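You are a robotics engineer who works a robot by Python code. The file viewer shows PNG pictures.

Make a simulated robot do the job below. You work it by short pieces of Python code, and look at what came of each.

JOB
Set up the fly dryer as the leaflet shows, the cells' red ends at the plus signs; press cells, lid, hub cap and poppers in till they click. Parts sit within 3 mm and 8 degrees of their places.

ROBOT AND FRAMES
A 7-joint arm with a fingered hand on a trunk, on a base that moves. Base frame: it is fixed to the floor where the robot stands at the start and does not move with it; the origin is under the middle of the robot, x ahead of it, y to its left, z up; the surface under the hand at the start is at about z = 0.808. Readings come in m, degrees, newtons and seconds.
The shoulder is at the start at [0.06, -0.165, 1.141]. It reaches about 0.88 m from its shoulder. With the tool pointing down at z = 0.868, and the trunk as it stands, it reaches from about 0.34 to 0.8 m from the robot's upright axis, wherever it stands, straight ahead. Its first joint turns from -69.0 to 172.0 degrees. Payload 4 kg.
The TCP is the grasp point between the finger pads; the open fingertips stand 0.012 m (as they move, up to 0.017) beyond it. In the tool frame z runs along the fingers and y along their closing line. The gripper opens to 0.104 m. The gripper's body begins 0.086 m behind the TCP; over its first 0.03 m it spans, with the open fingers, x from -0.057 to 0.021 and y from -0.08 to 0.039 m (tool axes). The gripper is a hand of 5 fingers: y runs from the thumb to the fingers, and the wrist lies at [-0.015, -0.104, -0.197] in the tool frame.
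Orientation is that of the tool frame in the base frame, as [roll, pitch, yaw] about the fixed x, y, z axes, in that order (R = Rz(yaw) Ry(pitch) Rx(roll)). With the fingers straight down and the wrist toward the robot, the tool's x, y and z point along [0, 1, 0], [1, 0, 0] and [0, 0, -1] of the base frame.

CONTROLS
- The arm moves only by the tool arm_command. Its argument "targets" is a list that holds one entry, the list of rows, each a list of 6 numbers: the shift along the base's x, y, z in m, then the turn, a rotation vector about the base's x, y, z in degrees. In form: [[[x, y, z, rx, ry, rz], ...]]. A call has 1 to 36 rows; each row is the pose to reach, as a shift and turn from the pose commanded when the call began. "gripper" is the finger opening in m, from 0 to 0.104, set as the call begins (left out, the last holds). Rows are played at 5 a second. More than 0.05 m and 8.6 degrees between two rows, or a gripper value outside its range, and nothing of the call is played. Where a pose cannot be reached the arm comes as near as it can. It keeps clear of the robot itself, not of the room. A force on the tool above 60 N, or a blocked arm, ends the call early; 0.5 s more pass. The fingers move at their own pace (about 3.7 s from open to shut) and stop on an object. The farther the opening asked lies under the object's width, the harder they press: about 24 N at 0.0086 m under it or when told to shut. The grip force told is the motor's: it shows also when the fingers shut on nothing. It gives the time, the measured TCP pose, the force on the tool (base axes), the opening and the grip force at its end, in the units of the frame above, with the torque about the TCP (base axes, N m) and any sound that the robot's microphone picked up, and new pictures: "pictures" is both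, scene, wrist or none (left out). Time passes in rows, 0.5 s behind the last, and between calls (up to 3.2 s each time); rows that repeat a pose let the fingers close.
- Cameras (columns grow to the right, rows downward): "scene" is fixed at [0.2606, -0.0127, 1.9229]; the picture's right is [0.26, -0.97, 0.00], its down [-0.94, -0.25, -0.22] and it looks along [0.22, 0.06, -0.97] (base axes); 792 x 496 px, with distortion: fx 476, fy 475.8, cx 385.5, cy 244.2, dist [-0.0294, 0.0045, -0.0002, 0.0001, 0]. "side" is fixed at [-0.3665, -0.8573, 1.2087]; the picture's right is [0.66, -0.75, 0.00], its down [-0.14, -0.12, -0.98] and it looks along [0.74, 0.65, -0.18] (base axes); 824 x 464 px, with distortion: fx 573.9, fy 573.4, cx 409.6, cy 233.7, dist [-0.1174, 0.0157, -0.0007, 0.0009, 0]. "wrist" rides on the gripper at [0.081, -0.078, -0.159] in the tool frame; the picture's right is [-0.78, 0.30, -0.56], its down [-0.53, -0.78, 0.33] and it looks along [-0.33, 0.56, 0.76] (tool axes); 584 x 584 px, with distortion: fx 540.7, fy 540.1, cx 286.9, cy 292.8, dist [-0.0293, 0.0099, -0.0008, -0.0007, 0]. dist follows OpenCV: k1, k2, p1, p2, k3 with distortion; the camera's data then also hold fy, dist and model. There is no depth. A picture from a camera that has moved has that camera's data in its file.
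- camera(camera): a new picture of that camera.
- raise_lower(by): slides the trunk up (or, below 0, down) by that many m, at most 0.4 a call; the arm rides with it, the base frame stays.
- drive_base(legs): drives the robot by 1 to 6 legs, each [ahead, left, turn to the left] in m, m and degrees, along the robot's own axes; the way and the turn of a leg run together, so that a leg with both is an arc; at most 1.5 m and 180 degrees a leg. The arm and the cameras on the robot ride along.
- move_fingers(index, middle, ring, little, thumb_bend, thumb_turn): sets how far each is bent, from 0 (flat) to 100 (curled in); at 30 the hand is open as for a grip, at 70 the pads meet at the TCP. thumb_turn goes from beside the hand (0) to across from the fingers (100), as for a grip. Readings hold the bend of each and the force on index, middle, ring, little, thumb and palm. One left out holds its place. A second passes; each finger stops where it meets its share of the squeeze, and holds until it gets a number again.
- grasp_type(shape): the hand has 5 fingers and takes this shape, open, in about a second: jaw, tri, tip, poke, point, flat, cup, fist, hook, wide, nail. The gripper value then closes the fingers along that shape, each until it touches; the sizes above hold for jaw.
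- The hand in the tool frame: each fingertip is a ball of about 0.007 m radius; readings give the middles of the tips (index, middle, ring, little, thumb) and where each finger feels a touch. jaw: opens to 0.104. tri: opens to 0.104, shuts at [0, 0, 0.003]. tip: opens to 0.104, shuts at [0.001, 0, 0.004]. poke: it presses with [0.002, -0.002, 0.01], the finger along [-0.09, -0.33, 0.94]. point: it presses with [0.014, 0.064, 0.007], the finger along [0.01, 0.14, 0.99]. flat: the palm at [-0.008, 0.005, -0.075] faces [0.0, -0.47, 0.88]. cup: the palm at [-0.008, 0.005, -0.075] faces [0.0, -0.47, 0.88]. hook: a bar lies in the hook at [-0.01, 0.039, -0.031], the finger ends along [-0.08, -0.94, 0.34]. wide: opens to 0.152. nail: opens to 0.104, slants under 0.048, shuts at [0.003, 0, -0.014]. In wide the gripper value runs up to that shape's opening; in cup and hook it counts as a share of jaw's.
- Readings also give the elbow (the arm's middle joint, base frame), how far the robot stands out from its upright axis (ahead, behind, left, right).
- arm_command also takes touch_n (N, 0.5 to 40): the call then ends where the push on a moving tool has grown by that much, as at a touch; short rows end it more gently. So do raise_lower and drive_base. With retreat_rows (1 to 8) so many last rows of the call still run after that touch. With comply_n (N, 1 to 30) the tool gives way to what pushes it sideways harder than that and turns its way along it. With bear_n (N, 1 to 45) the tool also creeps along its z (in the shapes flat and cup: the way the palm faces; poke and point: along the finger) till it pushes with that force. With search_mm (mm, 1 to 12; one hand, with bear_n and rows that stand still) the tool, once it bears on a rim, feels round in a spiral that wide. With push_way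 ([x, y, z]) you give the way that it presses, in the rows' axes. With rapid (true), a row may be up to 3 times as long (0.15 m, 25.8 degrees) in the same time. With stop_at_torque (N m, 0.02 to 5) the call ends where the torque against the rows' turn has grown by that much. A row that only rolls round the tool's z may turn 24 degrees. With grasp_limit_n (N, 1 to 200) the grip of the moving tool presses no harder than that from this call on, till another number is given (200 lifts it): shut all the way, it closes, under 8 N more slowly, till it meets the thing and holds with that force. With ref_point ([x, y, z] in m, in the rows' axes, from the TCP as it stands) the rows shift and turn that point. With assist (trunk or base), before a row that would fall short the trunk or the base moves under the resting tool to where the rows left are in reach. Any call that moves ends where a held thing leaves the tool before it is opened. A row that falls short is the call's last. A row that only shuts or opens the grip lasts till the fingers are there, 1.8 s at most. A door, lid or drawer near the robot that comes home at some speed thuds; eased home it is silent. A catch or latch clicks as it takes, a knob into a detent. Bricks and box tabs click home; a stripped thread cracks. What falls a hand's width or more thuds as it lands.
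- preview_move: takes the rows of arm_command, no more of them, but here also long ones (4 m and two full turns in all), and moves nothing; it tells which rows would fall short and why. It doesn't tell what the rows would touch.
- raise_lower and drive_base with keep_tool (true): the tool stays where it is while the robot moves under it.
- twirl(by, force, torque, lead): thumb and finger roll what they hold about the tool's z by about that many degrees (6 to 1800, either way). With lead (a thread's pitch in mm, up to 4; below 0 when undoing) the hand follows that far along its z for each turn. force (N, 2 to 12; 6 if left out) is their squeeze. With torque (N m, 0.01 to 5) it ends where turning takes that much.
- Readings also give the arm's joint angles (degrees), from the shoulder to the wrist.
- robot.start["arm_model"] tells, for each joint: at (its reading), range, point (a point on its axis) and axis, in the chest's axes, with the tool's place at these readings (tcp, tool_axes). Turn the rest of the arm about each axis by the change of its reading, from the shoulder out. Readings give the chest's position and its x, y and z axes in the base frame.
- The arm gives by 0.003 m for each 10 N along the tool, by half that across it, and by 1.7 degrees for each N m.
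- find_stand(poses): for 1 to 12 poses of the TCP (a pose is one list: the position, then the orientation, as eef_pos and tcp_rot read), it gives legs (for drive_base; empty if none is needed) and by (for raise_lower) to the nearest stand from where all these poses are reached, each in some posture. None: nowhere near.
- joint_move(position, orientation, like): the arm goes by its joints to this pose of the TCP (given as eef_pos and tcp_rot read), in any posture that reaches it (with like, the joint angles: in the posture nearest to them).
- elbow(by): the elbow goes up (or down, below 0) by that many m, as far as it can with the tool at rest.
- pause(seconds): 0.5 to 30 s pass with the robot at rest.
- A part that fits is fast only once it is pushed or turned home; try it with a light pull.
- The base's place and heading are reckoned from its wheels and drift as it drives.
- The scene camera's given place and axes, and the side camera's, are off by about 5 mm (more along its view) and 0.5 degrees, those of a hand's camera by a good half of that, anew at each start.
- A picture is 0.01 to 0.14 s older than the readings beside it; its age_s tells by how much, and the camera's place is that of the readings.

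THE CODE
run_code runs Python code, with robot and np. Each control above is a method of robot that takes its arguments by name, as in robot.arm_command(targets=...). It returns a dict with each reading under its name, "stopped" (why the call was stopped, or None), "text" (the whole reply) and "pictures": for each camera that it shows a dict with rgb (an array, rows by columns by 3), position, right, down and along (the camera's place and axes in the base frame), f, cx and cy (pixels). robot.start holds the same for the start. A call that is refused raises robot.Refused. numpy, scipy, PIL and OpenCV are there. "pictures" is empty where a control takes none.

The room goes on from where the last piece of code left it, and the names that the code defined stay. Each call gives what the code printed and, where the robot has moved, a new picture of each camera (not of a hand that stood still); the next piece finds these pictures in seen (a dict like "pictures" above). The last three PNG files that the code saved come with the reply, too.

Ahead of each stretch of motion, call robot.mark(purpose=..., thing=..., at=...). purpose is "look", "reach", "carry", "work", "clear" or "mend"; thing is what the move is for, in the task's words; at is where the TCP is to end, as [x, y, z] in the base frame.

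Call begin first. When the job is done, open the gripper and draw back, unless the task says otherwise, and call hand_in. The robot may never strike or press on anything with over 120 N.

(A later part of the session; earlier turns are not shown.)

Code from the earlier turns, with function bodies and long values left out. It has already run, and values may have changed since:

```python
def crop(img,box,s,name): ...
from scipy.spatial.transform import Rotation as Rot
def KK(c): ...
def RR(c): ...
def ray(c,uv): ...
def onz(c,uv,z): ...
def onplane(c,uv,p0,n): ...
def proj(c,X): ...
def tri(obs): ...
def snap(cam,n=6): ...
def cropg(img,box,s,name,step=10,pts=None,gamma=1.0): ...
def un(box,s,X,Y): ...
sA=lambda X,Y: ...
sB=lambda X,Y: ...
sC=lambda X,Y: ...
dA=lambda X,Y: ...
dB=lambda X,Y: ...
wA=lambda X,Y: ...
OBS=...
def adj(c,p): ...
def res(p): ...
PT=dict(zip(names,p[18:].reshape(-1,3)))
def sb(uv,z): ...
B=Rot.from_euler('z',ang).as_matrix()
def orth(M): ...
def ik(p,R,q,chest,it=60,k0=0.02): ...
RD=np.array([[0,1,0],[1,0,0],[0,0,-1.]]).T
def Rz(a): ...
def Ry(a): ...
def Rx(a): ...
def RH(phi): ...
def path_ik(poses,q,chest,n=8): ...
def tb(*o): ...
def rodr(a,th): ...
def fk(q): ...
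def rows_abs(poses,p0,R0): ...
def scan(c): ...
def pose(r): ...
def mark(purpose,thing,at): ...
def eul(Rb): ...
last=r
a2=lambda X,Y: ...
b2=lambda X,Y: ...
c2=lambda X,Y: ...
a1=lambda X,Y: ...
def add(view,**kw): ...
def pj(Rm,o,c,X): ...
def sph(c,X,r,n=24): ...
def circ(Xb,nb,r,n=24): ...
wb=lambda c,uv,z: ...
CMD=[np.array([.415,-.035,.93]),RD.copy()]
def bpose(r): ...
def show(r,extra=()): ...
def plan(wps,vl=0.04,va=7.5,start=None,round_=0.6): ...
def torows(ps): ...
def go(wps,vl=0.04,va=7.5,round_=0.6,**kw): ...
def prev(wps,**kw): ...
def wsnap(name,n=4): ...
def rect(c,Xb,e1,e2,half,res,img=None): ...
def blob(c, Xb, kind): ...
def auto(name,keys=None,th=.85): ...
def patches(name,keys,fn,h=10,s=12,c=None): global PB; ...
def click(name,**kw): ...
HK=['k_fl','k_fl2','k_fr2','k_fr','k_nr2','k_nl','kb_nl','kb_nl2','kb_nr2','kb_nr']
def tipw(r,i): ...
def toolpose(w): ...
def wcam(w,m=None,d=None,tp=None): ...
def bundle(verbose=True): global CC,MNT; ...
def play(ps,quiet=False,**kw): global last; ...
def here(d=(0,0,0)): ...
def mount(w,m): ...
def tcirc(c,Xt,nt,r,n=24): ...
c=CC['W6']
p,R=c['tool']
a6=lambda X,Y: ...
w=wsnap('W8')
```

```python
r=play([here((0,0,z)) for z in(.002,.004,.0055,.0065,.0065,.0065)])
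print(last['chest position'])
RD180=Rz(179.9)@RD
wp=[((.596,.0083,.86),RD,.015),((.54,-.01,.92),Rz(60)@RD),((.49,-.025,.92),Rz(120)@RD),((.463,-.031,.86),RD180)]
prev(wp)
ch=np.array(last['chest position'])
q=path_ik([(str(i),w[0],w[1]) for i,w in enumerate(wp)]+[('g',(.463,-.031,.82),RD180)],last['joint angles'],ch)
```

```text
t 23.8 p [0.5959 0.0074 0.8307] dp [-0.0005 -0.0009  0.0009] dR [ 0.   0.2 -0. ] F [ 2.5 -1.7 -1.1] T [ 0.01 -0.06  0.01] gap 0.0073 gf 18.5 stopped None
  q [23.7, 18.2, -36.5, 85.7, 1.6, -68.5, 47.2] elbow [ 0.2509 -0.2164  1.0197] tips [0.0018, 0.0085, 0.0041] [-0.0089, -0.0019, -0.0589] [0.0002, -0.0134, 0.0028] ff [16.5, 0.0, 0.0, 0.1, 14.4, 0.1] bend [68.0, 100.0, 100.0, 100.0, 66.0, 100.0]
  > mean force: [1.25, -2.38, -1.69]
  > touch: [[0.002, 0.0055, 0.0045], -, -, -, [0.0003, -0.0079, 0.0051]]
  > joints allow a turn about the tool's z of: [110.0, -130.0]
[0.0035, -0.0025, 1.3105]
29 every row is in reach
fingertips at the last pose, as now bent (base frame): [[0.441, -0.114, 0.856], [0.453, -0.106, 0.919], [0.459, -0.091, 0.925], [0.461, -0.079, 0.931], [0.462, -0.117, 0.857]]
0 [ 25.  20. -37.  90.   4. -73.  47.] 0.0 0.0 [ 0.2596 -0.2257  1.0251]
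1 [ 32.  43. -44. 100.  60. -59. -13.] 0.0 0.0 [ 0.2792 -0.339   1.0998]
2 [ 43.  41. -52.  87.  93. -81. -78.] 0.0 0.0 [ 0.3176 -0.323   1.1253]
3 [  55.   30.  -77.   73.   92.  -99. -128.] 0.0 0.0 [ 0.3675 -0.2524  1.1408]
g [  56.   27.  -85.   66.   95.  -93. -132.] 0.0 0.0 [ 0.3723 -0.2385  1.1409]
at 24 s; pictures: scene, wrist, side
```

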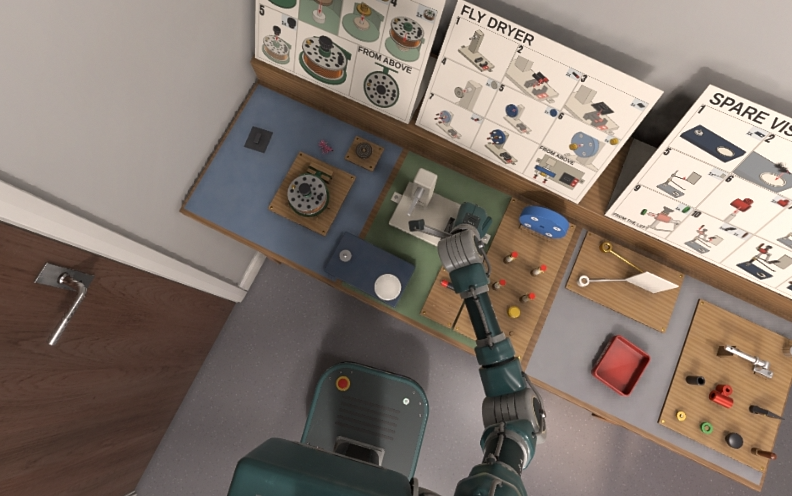

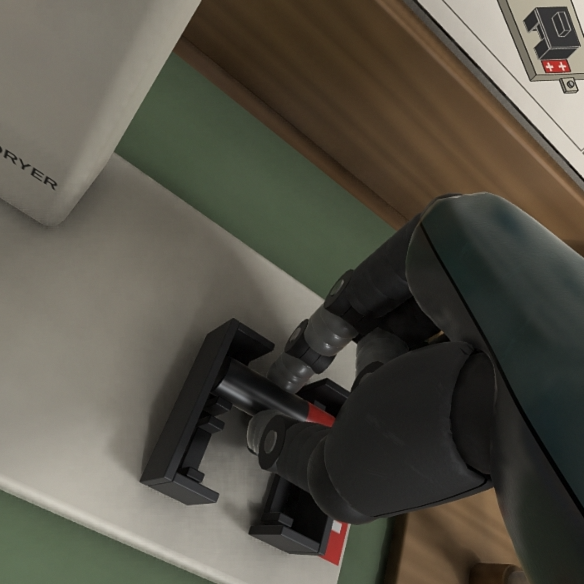

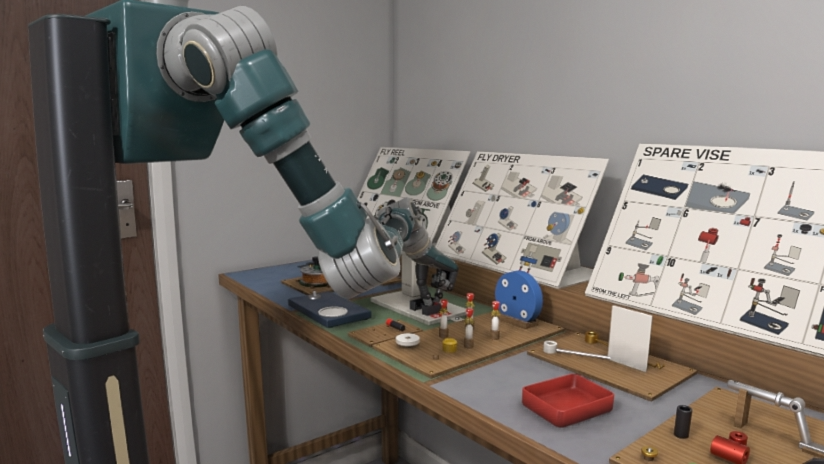

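```python
mark('clear','first cell',(.596,.0083,.86))
r=play([here((0,0,-.0005))]*2,gripper=0.028)
mark('reach','second cell',(.463,-.0315,.821))
wp=[((.596,.0083,.86),RD,.015),((.54,-.01,.915),Rz(60)@RD),((.49,-.025,.915),Rz(120)@RD),((.463,-.0315,.85),RD180)]
r=go(wp,va=8)
w=wsnap('W9'); auto('W9')
cropg(w['rgb'],(0,0,584,584),2,'a.png',step=50,gamma=.6)
```

```text
t 25.7 p [0.5964 0.0088 0.8306] dp [0.     0.0005 0.0013] dR [0.1 0.2 0.1] F [-0.7 -0.1 -0.4] T [0.02 0.01 0.04] gap 0.029 gf 0.1 stopped None
  q [23.8, 18.2, -36.4, 85.6, 1.7, -68.4, 47.2] elbow [ 0.2509 -0.2164  1.0197] tips [0.0, 0.0212, 0.004] [-0.0082, -0.0041, -0.0479] [-0.0001, -0.0224, 0.0034] ff [0.0, 0.1, 0.1, 0.0, 0.0, 0.1] bend [58.0, 93.0, 95.0, 97.0, 59.0, 100.0]
  > joints allow a turn about the tool's z of: [110.0, -130.0]
t 31.6 p [ 0.4636 -0.0321  0.8504] dp [ 0.0006 -0.0006  0.0004] dR [ 0.   0.1 -0.1] F [-0.2 -0.  -0.1] T [-0.01  0.06  0.01] gap 0.029 gf 0.0 stopped None
  q [48.4, 26.8, -65.5, 70.8, 82.9, -105.1, -128.9] elbow [ 0.3488 -0.2446  1.1095] tips [0.0, 0.0212, 0.004] [-0.0079, -0.0029, -0.0472] [-0.0001, -0.0224, 0.0034] ff [0.0, 0.0, 0.0, 0.0, 0.0, 0.0] bend [58.0, 93.0, 95.0, 96.0, 59.0, 100.0]
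  > joints allow a turn about the tool's z of: [260.0, -60.0]
W9 c_fl [266.9 523.2] 0.96 (18, 17) old 0
W9 c_fr [125.9 454. ] 0.98 (19, 18) old 0
W9 c_nl [330.3 305.4] 0.57 (38, -29) old 0
W9 c_nr [234.9 228.7] 0.97 (20, 22) old 0
W9 b_nl [198.1 202.9] 0.95 (18, 21) old 0
at 32 s; pictures: scene, wrist, side, a.png
```

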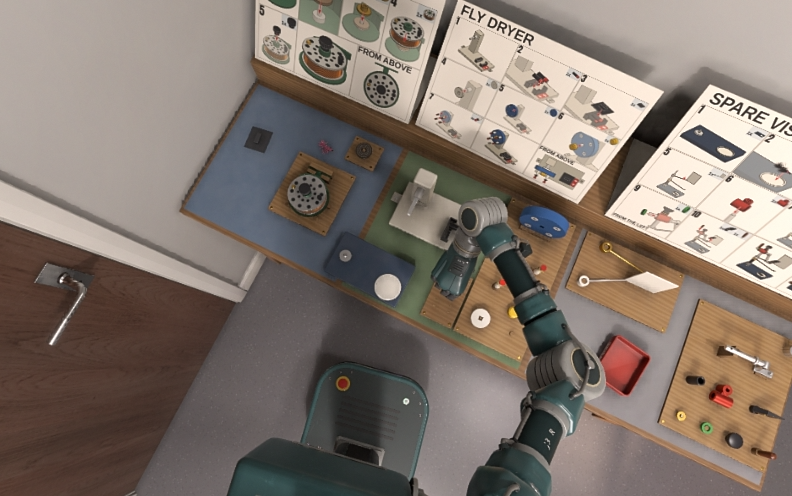

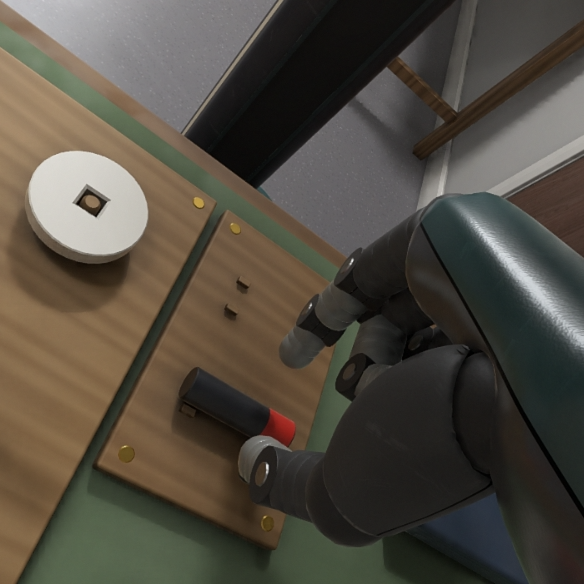

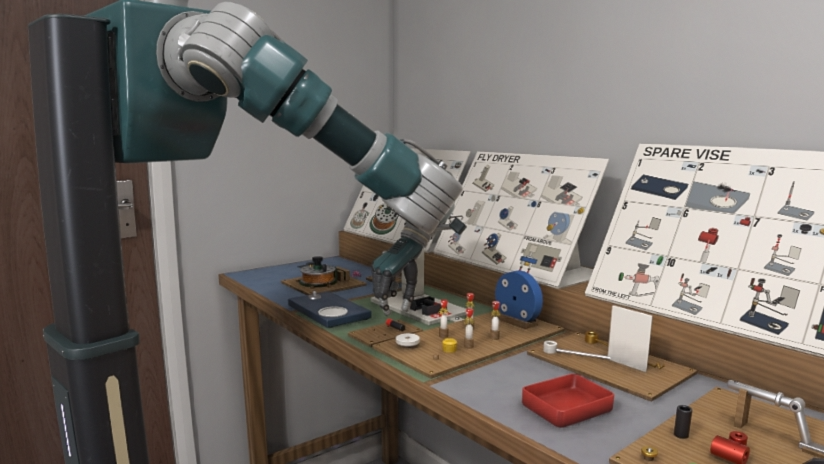

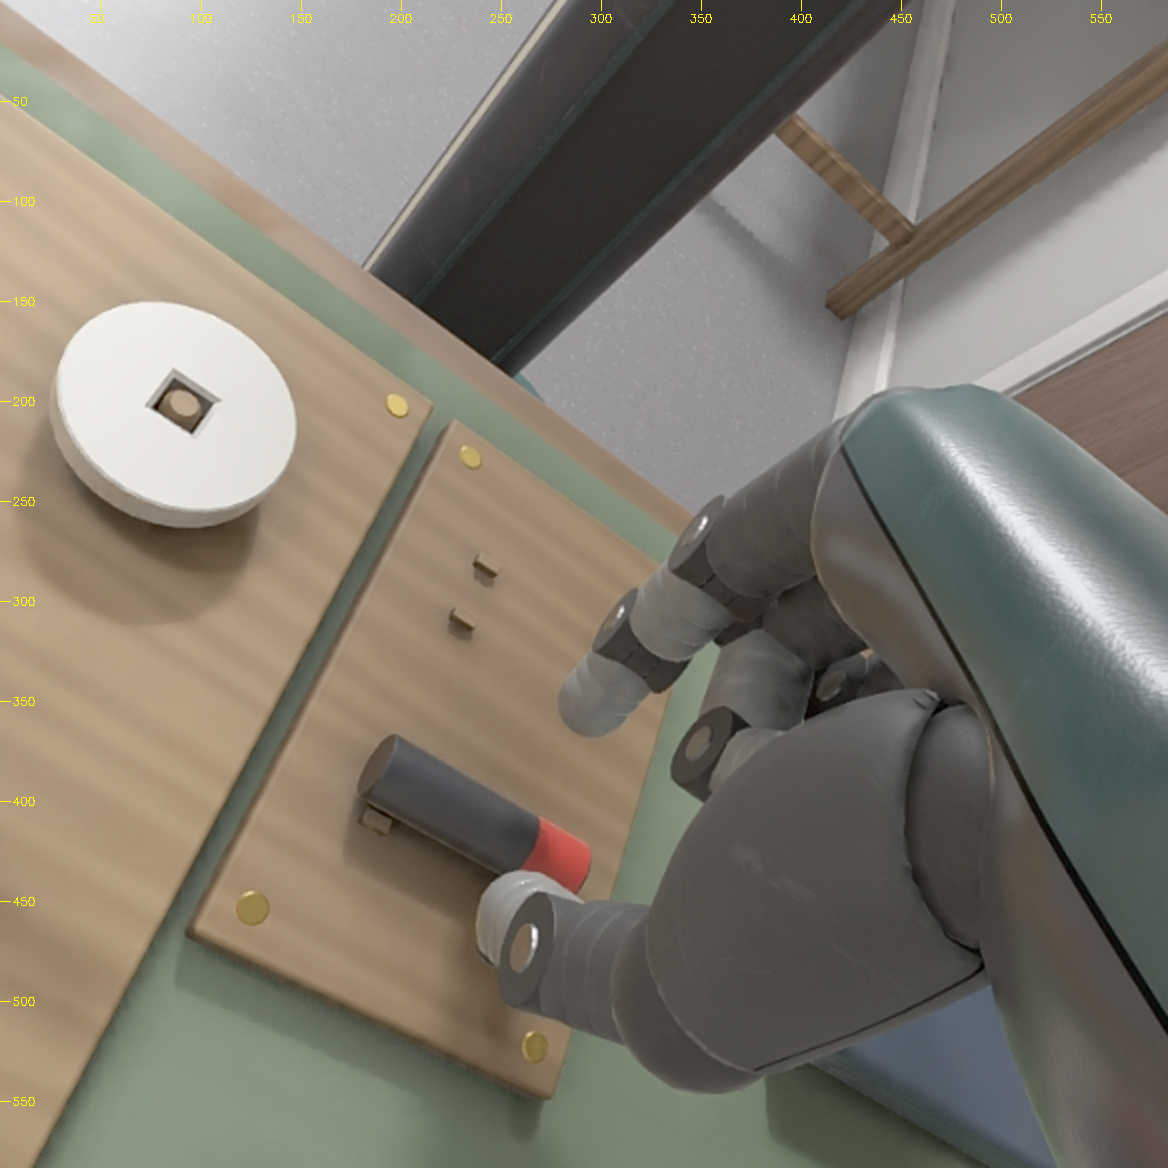

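```python
bundle(False)
c=CC['W9']
print('leg',wb(c,(417,155),0))
for k in('c_fl','c_fr','c_nr','k_fl','k_nr','spc','shaft'): print(k,B.T@PT[k])
zc=PT['c_fl'][2]+.0066
pts=np.vstack([proj(c,circ((.4625,v,zc),(0,1,0),.007)) for v in(-.0573,-.0218)])
cropg(c['rgb'],(165,355,305,460),8,'a.png',gamma=.6,pts=pts)
cropg(c['rgb'],(15,140,160,275),8,'b.png',gamma=1.2)
```

```text
cost 30.639436242557792 mount [ 0.0007  0.0013  0.0028  0.0044 -0.0017  0.0022] sd [0.0005 0.0005 0.0008 0.0019 0.0015 0.0017] pt sd [0.0004 0.0004 0.0008]
S [-0.0009  0.0003 -0.0005  0.0034 -0.0006  0.0007] 
D [ 0.0022 -0.003  -0.0008 -0.0026 -0.0035 -0.0014] 
W0 [-0.0001  0.0001  0.0001  0.0003  0.0005  0.0003] 
W1 [ 0.0002  0.0003 -0.0001  0.001  -0.0003  0.0007] 
W2 [-0.0005 -0.0005 -0.0003 -0.0002  0.0007 -0.    ] 
W3 [ 0.0004 -0.      0.0001 -0.0004 -0.0004 -0.0003] [-0.0001 -0.0012  0.0008]
W4 [-0.0007 -0.0003  0.     -0.0004 -0.0002 -0.0007] [-0.0007 -0.0014  0.0001]
W5 [-0.0002  0.0007  0.0002  0.0002 -0.0003  0.0005] [0.0004 0.0001 0.0003]
W6 [ 0.0007 -0.0002  0.0003 -0.0002 -0.0003 -0.0005] [ 0.0005  0.0005 -0.0005]
W9 [ 0.0002  0.0002 -0.0003  0.0001 -0.0003 -0.    ] [ 0.0011 -0.0014  0.0003]
tip W3 [-0.7643 -4.896 ]
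tip W3 [-1.8232 -1.6723]
tip W2 [-2.4586  1.038 ]
tip D [0.21   0.2608]
tip D [0.3471 0.7072]
tip D [0.0416 0.7381]
tip D [-0.2066 -0.7546]
tip D [-0.2962 -0.15  ]
leg [-1.0113  0.6062  0.    ]
c_fl [ 0.4945 -0.0003  0.8093]
c_fr [ 0.4944 -0.0642  0.8093]
c_nr [ 0.3808 -0.0643  0.8094]
k_fl [0.6108 0.0379 0.8331]
k_nr [ 0.5542 -0.0225  0.8332]
spc [ 0.4227 -0.1224  0.8249]
shaft [0.546  0.1222 0.9257]
at 32 s; pictures: a.png, b.png
```

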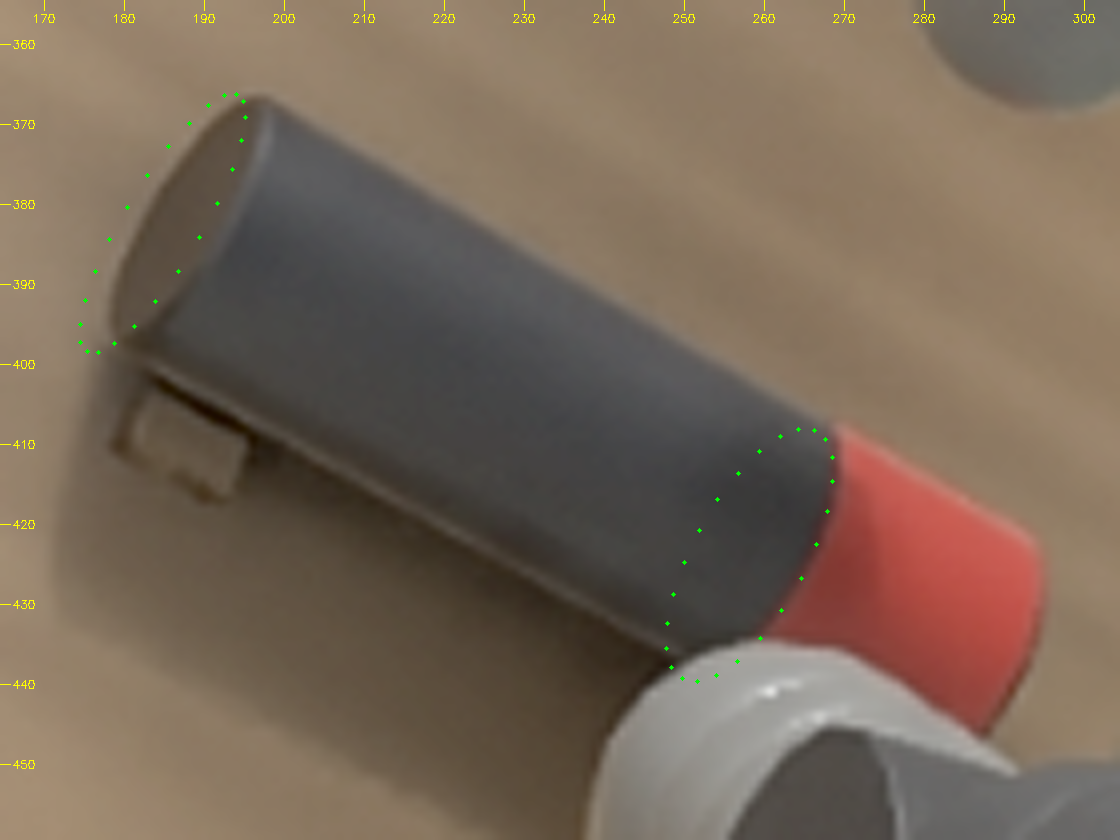

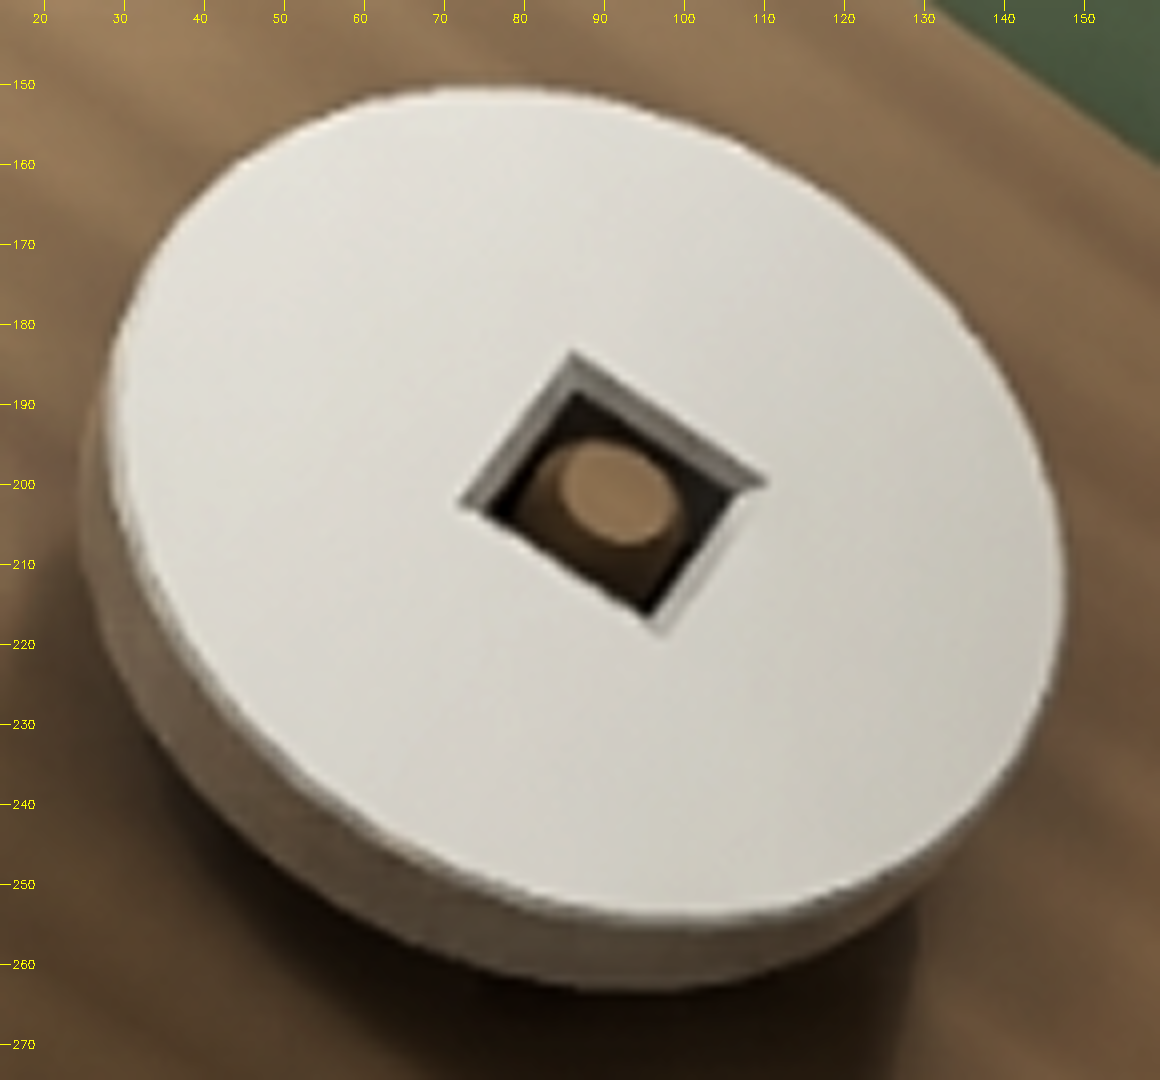

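```python
r=go([((.461,-.0305,.828),RD180,.007),((.461,-.0305,.8215),RD180,.003)],round_=0.3,touch_n=4)
if not r['stopped']:
    r=play([here()]*3,gripper=0.0,grasp_limit_n=18)
w=wsnap('W10')
cropg(w['rgb'],(180,280,400,500),5,'a.png',step=20,gamma=.6)
D9=snap('side',10)
cropg(D9['rgb'],(385,320,465,365),14,'b.png',gamma=.7)
```

```text
t 33.5 p [ 0.4611 -0.031   0.8222] dp [ 0.0001 -0.0005  0.0007] dR [ 0.   0.2 -0.2] F [0.4 0.3 0.7] T [-0.01  0.01  0.01] gap 0.029 gf 0.0 stopped None
  q [47.0, 25.2, -66.4, 67.0, 81.1, -102.6, -131.6] elbow [ 0.3456 -0.2343  1.1002] tips [0.0, 0.0212, 0.004] [-0.0079, -0.0029, -0.0472] [-0.0001, -0.0224, 0.0034] ff [0.0, 0.0, 0.0, 0.0, 0.1, 0.0] bend [58.0, 93.0, 95.0, 96.0, 59.0, 100.0]
  > joints allow a turn about the tool's z of: [250.0, -60.0]
t 35.6 p [ 0.4614 -0.0311  0.8227] dp [ 0.0004 -0.0006  0.0012] dR [ 0.   0.2 -0.2] F [ 0.6 -0.2  0.5] T [ 0.01  0.01 -0.02] gap 0.0099 gf 5.0 stopped None
  q [47.0, 25.2, -66.4, 67.0, 81.1, -102.6, -131.5] elbow [ 0.3456 -0.2343  1.1002] tips [0.0008, 0.0108, 0.0036] [-0.008, -0.0034, -0.0542] [-0.0001, -0.013, 0.002] ff [4.4, 0.0, 0.1, 0.0, 4.5, 0.0] bend [68.0, 97.0, 99.0, 100.0, 65.0, 100.0]
  > mean force: [-0.09, 0.06, 0.74]
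  > touch: [[0.0009, 0.005, 0.0047], -, -, -, [0.0006, -0.0077, 0.0051]]
  > joints allow a turn about the tool's z of: [250.0, -60.0]
at 36 s; pictures: scene, wrist, side, a.png, b.png
```

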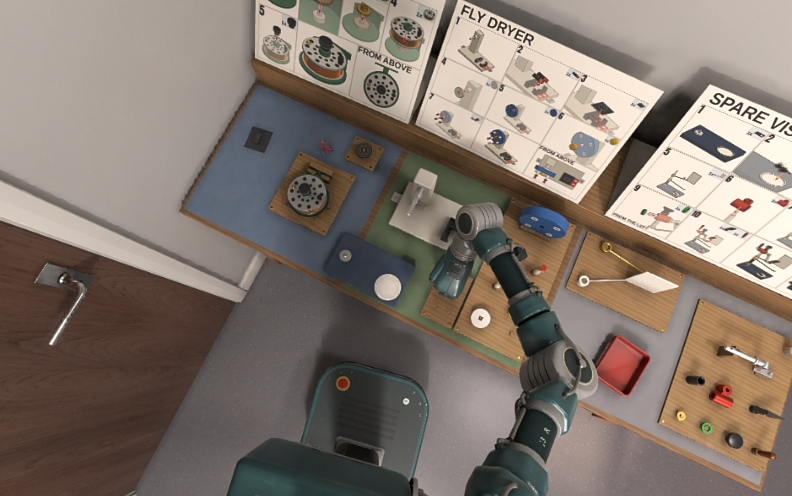

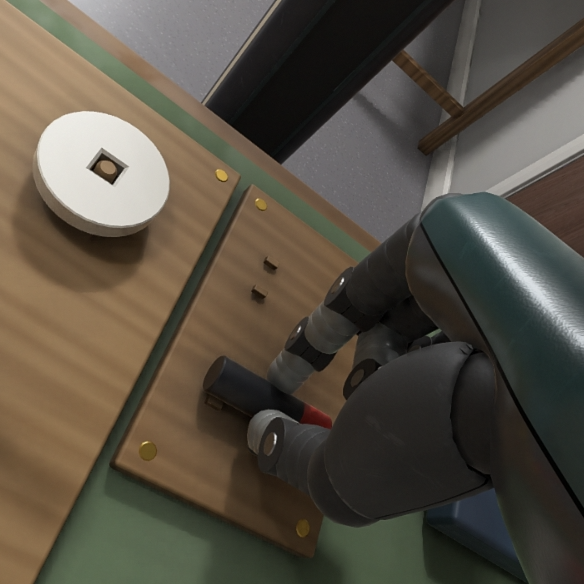

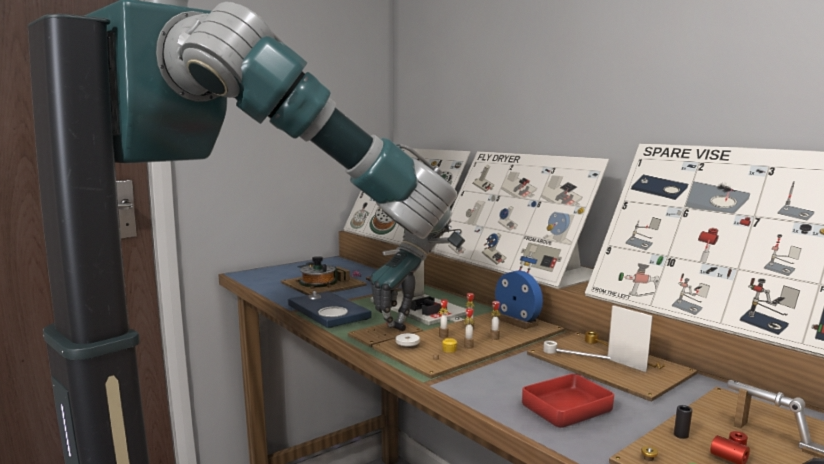

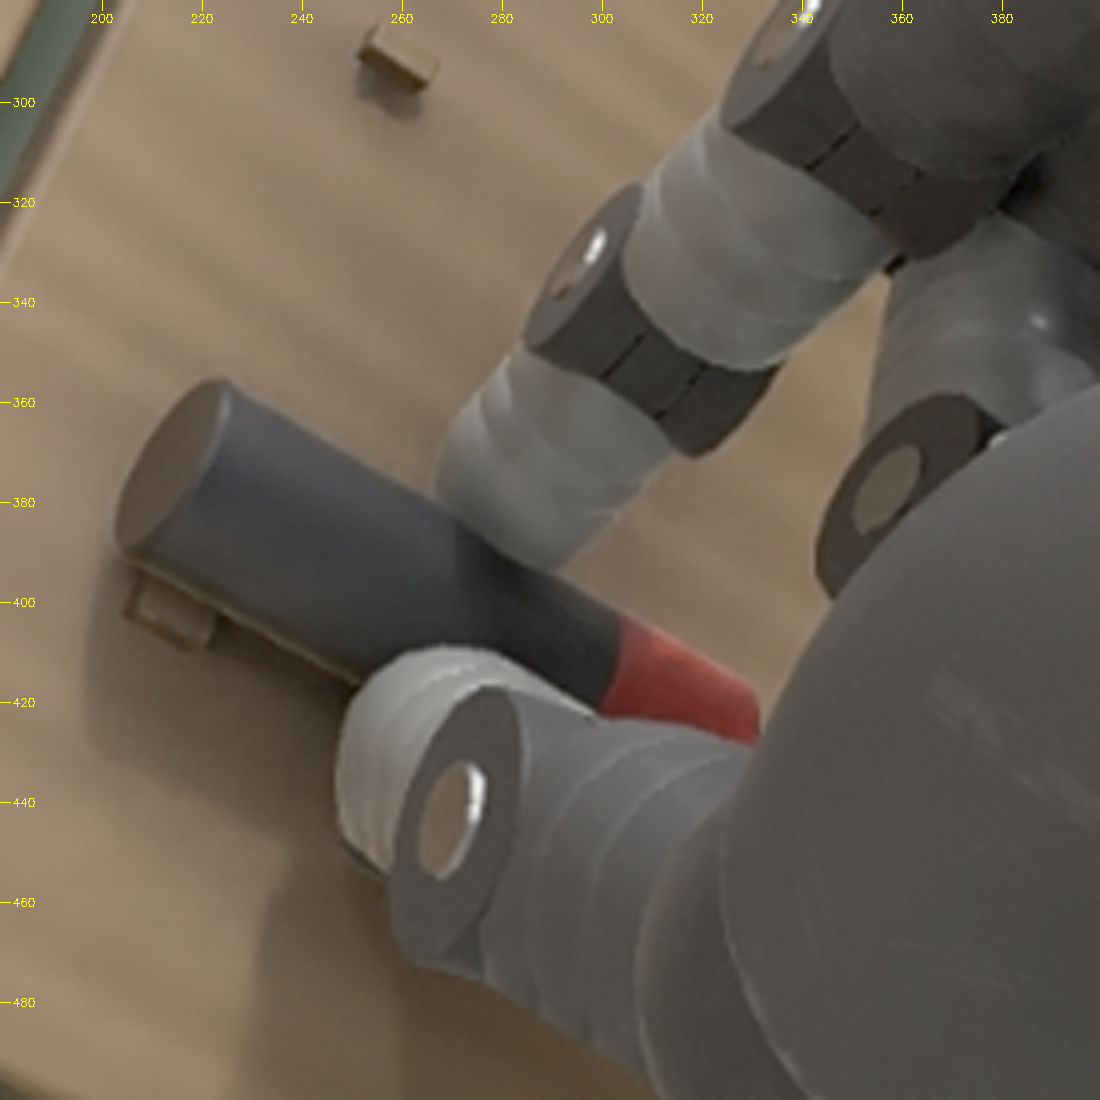

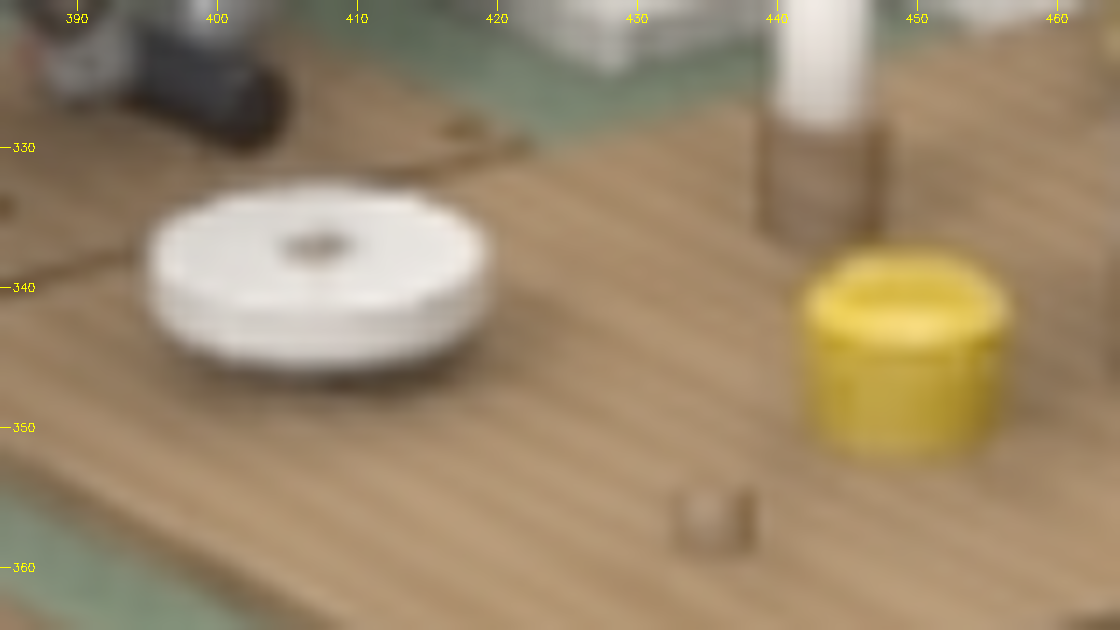

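```python
mark('carry','second cell',(.5714,.0068,.829))
wp=[((.461,-.0305,.85),RD180,.01),((.49,-.025,.915),Rz(120)@RD),((.535,-.01,.915),Rz(60)@RD),((.5714,.0066,.865),RD),((.5714,.0066,.85),RD,.012)]
r=play([here()]+plan(wp,va=8))
w=wsnap('W11'); auto('W10')
patches('W11',HK,'a.png'); c=wcam(w)
pts=np.vstack([tcirc(c,(x,-.0018,.0056),(1,0,0),.007) for x in(.0255,-.009)])
cropg(c['rgb'],(195,335,345,445),8,'b.png',gamma=.5,pts=pts)
```

```text
t 37.0 p [ 0.4604 -0.0304  0.8495] dp [-0.111  -0.037  -0.0005] dR [  0.5  -0.2 178.3] F [ 0.7 -0.1 -0.6] T [-0.03  0.02 -0.02] gap 0.0018 gf 0.1 stopped stopped in row 6: the held thing left the tool; the commanded pose is now the measured one
  q [47.7, 27.1, -64.6, 71.6, 82.9, -104.6, -127.4] elbow [ 0.3427 -0.2419  1.1054] tips [0.001, 0.0069, 0.0041] [-0.009, -0.0042, -0.0483] [0.0001, -0.0098, 0.0032] ff [0.1, 0.0, 0.0, 0.0, 0.0, 0.1] bend [69.0, 94.0, 96.0, 97.0, 69.0, 100.0]
  > joints allow a turn about the tool's z of: [260.0, -70.0]
  > stopped in row 6: the held thing left the tool; the commanded pose is now the measured one
  (resynced)
W10 c_fl [302.7 528. ] 0.95 (2, -3) old 0
W10 c_fr [147.4 451. ] 0.97 (-1, -3) old 0
W10 c_nl [372.2 284.9] 0.38 (-22, 2) old 0
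W10 c_nr [260.7 204.6] 0.96 (-1, -7) old 0
W10 b_nl [221.  175.6] 0.94 (-3, -8) old 0
Traceback (most recent call last):
  File "code32", line 6, in <module>
    patches('W11',HK,'a.png'); c=wcam(w)
    ~~~~~~~^^^^^^^^^^^^^^^^^^
  File "code18", line 36, in patches
    im=cv2.resize(a,None,fx=s,fy=s,interpolation=cv2.INTER_CUBIC); cv2.putText(im,k,(3,14),0,.5,(255,255,0),1)
cv2.error: OpenCV(4.12.0) /io/opencv/modules/imgproc/src/resize.cpp:4208: error: (-215:Assertion failed) !ssize.empty() in function 'resize'
at 37 s; pictures: scene, wrist, side
```

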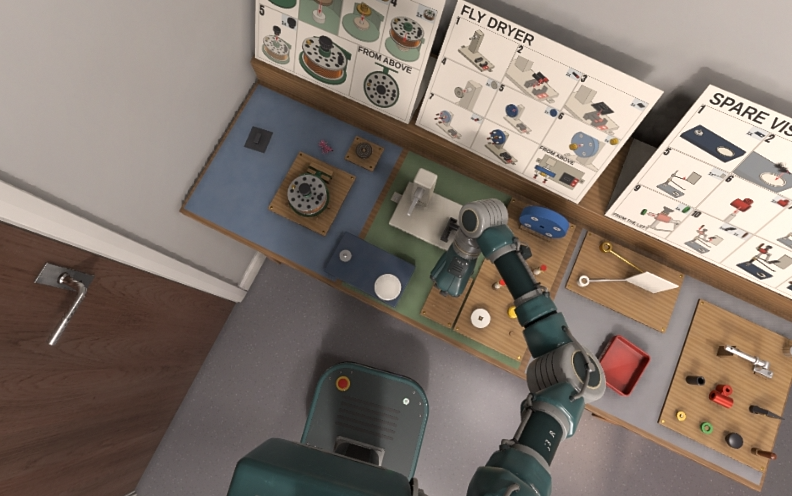

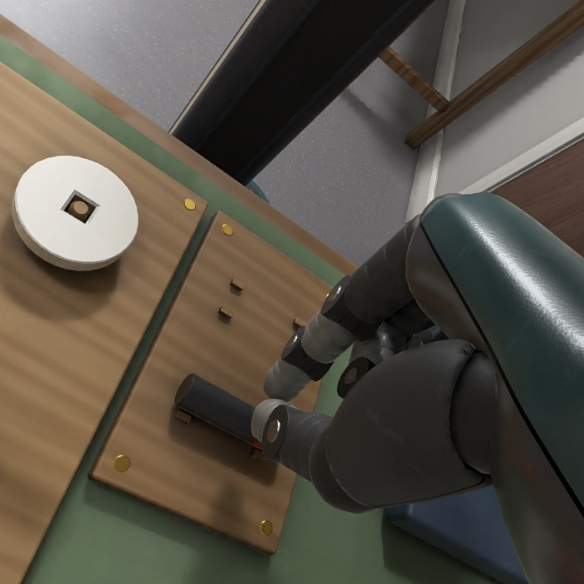

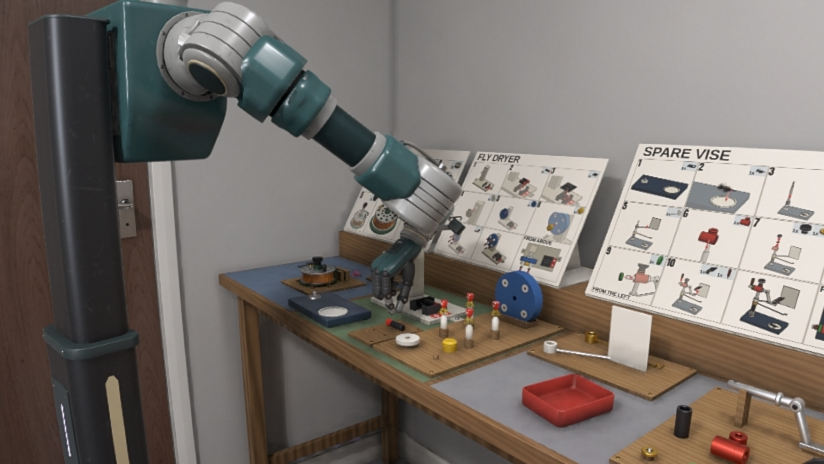

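```python
auto('W11'); bundle(False); c=CC['W11']
print(B.T@c['tool'][0],CMD[0],np.degrees(Rot.from_matrix(B.T@c['tool'][1]@CMD[1].T).as_rotvec()))
pts=np.vstack([proj(c,circ((.4622,v,zc),(0,1,0),.007)) for v in(-.0562,-.0214)])
cropg(c['rgb'],(160,355,300,470),8,'a.png',gamma=.6,pts=pts)
for n in('W4','W5','W10'): print(n,B.T@CC[n]['tool'][0])
```

```text
W11 c_fl [265.9 527.7] 0.97 (-6, 4) old 0
W11 c_fr [121.6 463.4] 0.98 (-7, 4) old 0
W11 c_nl [325.3 292.3] 0.44 (33, 22) old 0
W11 c_nr [227.3 229.8] 0.97 (-8, 5) old 0
W11 b_nl [189.2 204.6] 0.96 (-9, 4) old 0
cost 32.89704788381273 mount [ 0.0008  0.0012  0.0027  0.0045 -0.0018  0.0023] sd [0.0005 0.0004 0.0008 0.0019 0.0015 0.0017] pt sd [0.0004 0.0003 0.0008]
S [-0.0009  0.0004 -0.0002  0.0034 -0.0006  0.0006] 
D [ 0.002  -0.0031 -0.0008 -0.0025 -0.0035 -0.0013] 
W0 [-0.0001  0.0001  0.      0.0003  0.0005  0.0003] 
W1 [ 0.0002  0.0003 -0.0001  0.0009 -0.0003  0.0006] 
W2 [-0.0005 -0.0005 -0.0004 -0.0002  0.0007 -0.0001] 
W3 [ 0.0004 -0.     -0.     -0.0004 -0.0003 -0.0003] [-0.0001 -0.0012  0.0007]
W4 [-0.0008 -0.0003 -0.0001 -0.0004 -0.0001 -0.0007] [-0.0007 -0.0013 -0.    ]
W5 [-0.0002  0.0007  0.0001  0.0003 -0.0005  0.0005] [0.0004 0.0001 0.0002]
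W6 [ 0.0007 -0.0002  0.0002 -0.0002 -0.0003 -0.0006] [ 0.0005  0.0005 -0.0006]
W9 [ 0.0001  0.0005 -0.0004  0.0002 -0.0001 -0.0003] [ 0.001  -0.0011  0.0003]
W10 [-0.0002  0.0001  0.0006 -0.      0.0002  0.0001] [ 0.0004 -0.001   0.0015]
W11 [ 0.0002 -0.0005 -0.     -0.0001 -0.0004  0.0005] [ 0.0008 -0.0012  0.    ]
tip W3 [-0.5249 -4.7438]
tip W3 [-1.5114 -1.6251]
tip W2 [-2.2682  1.2465]
tip D [0.2596 0.2788]
tip D [0.3958 0.7242]
tip D [0.1014 0.7583]
tip D [-0.1363 -0.7362]
tip D [-0.2228 -0.1311]
[ 0.4612 -0.0316  0.8495] [ 0.4604 -0.0304  0.8495] [ 0.0077 -0.1037 -0.0129]
W4 [ 0.4133 -0.0321  0.8203]
W5 [ 0.4134 -0.0319  0.8212]
W10 [ 0.4614 -0.0315  0.823 ]
at 37 s; pictures: a.png
```

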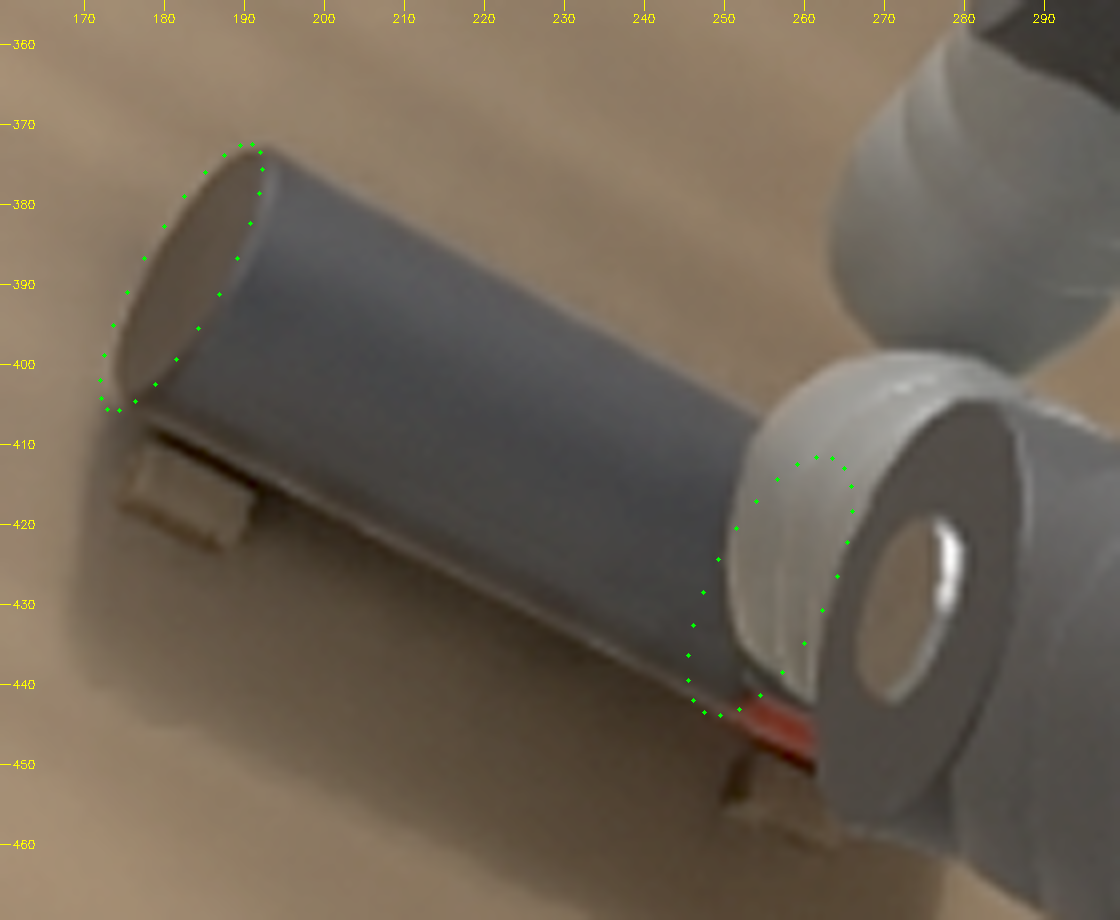

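```python
mark('mend','second cell',(.461,-.031,.8205))
r=go([((.4606,-.0307,.827),RD180,.005),((.4606,-.0307,.818),RD180,.001)],round_=0.3,touch_n=2.5,gripper=.028)
r=play([here((0,0,.0004))]*4,gripper=0.0,grasp_limit_n=18)
w=wsnap('W12'); auto('W12'); c=wcam(w)
pts=np.vstack([tcirc(c,(x,-.0008,.005),(1,0,0),.007) for x in(.024,-.0108)])
cropg(c['rgb'],(195,335,345,445),8,'b.png',gamma=.5,pts=pts)
```

```text
t 40.4 p [ 0.4613 -0.0302  0.8212] dp [0.0007 0.0005 0.0032] dR [ 0.1 -0.1 -0.2] F [0.5 0.2 0.3] T [ 0.02 -0.01 -0.01] gap 0.0266 gf 0.1 stopped stopped in row 14: the force on the tool changed by as much as was asked; the commanded pose now lies on the row's line, as far along as the tool got
  q [46.6, 25.2, -66.0, 67.2, 80.5, -102.3, -131.6] elbow [ 0.3428 -0.234   1.1029] tips [-0.0003, 0.0208, 0.0041] [-0.0092, -0.0036, -0.0466] [-0.0003, -0.0217, 0.0031] ff [0.1, 0.0, 0.0, 0.0, 0.0, 0.0] bend [59.0, 93.0, 95.0, 96.0, 60.0, 100.0]
  > joints allow a turn about the tool's z of: [250.0, -60.0]
  > stopped in row 14: the force on the tool changed by as much as was asked; the commanded pose now lies on the row's line, as far along as the tool got
  (cmd on line) [ 0.4606 -0.0307  0.8212]
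t 42.3 p [ 0.4614 -0.0302  0.8213] dp [ 0.0008  0.0005 -0.0003] dR [ 0.1 -0.1 -0.2] F [ 0.2 -1.   0.7] T [ 0.   -0.02 -0.02] gap 0.0073 gf 18.1 stopped None
  q [46.6, 25.2, -66.0, 67.2, 80.5, -102.3, -131.5] elbow [ 0.3428 -0.234   1.1029] tips [0.001, 0.0101, 0.0029] [-0.0094, -0.0045, -0.0554] [-0.0001, -0.0118, 0.0024] ff [16.5, 0.0, 0.1, 0.0, 16.6, 0.1] bend [67.0, 98.0, 100.0, 100.0, 66.0, 100.0]
  > mean force: [0.18, 0.12, 0.19]
  > touch: [[0.0009, 0.0064, 0.004], -, -, -, [0.001, -0.0087, 0.0046]]
  > joints allow a turn about the tool's z of: [250.0, -60.0]
W12 c_fl [305.2 527.3] 0.94 (-6, -7) old 0
W12 c_fr [149.3 449.3] 0.98 (-5, -6) old 0
W12 c_nl [367.9 280.1] 0.47 (14, -10) old 0
W12 c_nr [263.7 201.4] 0.95 (-6, -3) old 0
W12 b_nl [223.7 171.9] 0.95 (-5, -3) old 0
at 42 s; pictures: scene, wrist, side, b.png
```

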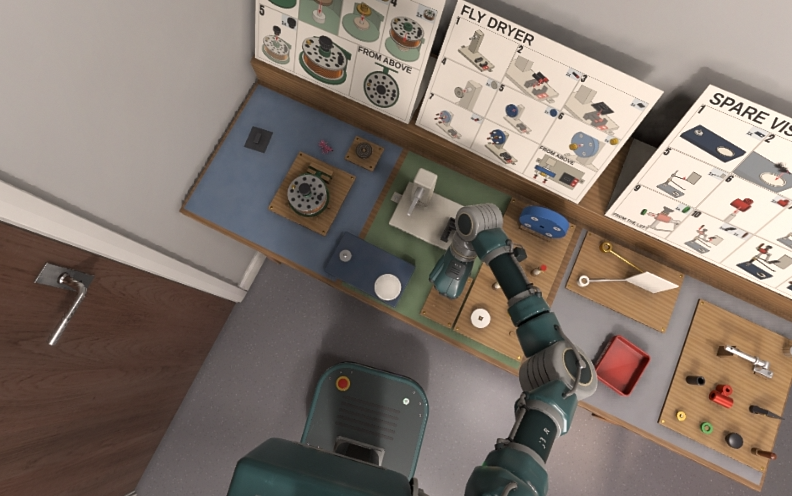

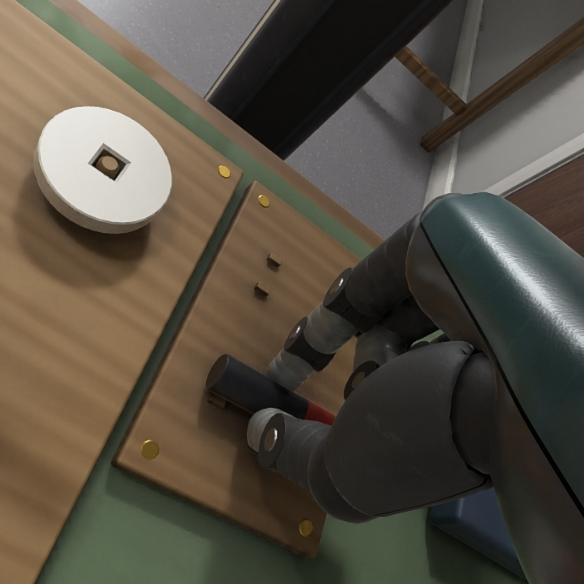

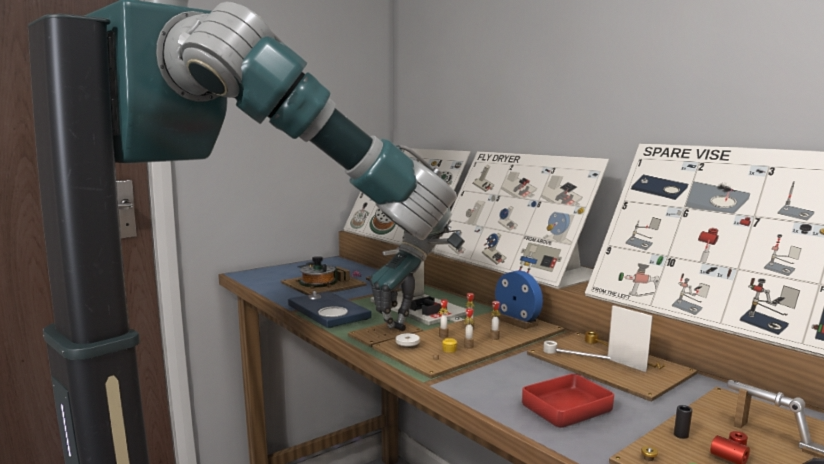

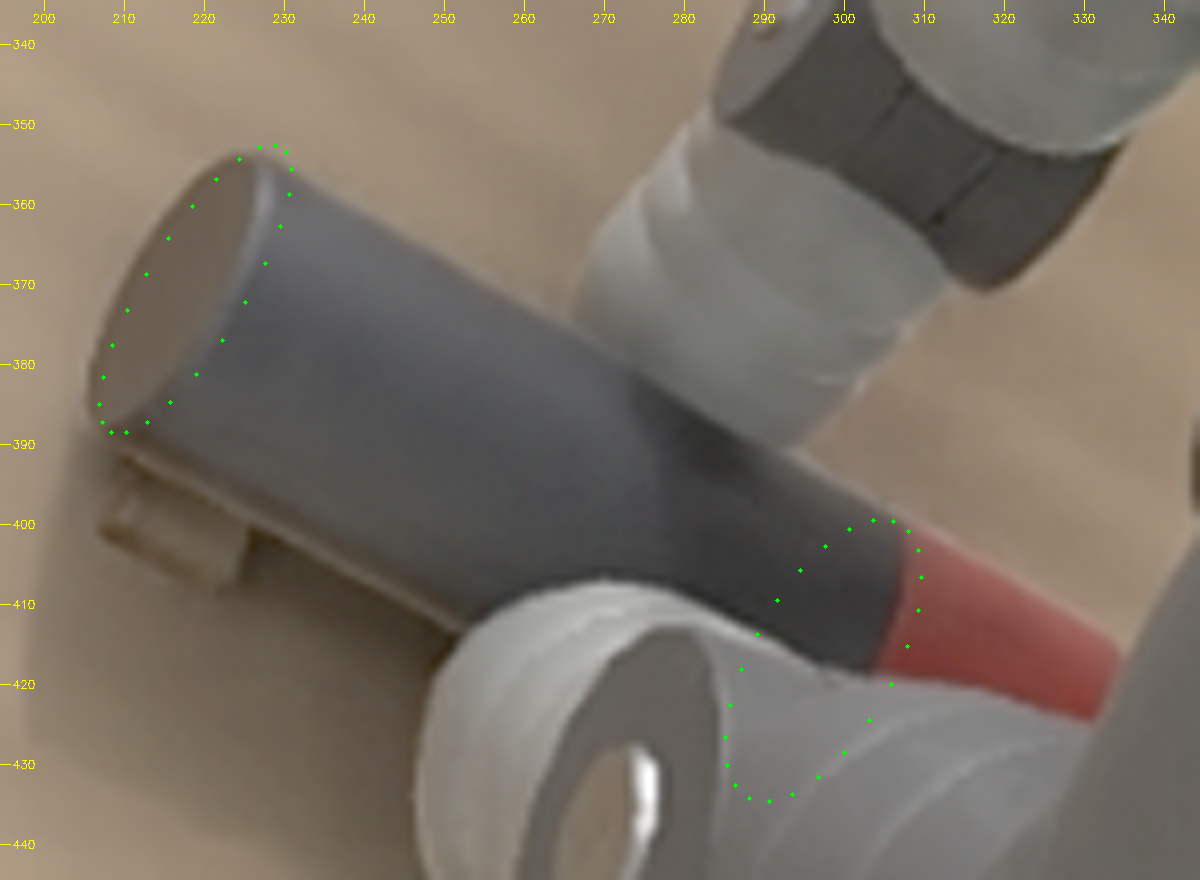

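```python
mark('carry','second cell',(.571,.0078,.829))
wp=[((.4606,-.0307,.85),RD180,.01),((.49,-.025,.915),Rz(120)@RD),((.535,-.01,.915),Rz(60)@RD),((.5705,.0078,.865),RD),((.5705,.0078,.85),RD,.012)]
r=go(wp,va=8)
w=wsnap('W13')
if not r['stopped']:
    patches('W13',HK,'a.png'); c=wcam(w)
    pts=np.vstack([tcirc(c,(x,-.001,.005),(1,0,0),.007) for x in(.0245,-.0103)])
    cropg(c['rgb'],(195,335,345,445),8,'b.png',gamma=.5,pts=pts)
```

```text
t 48.8 p [0.5707 0.0075 0.8501] dp [ 0.0002 -0.0003  0.0001] dR [ 0.1 -0.  -0. ] F [ 0.3 -1.   0.1] T [ 0.02 -0.01 -0.04] gap 0.0074 gf 18.4 stopped None
  q [20.9, 19.7, -36.1, 93.7, 1.2, -73.4, 48.0] elbow [ 0.2387 -0.2297  1.0149] tips [0.001, 0.0101, 0.0029] [-0.008, -0.0031, -0.058] [0.0018, -0.0118, 0.0032] ff [16.1, 0.0, 0.1, 0.1, 16.0, 0.0] bend [67.0, 100.0, 100.0, 100.0, 66.0, 100.0]
  > touch: [[0.0008, 0.0057, 0.0051], -, -, -, [0.0009, -0.0065, 0.0042]]
  > joints allow a turn about the tool's z of: [140.0, -170.0]
at 49 s; pictures: scene, wrist, side, a.png, b.png
```

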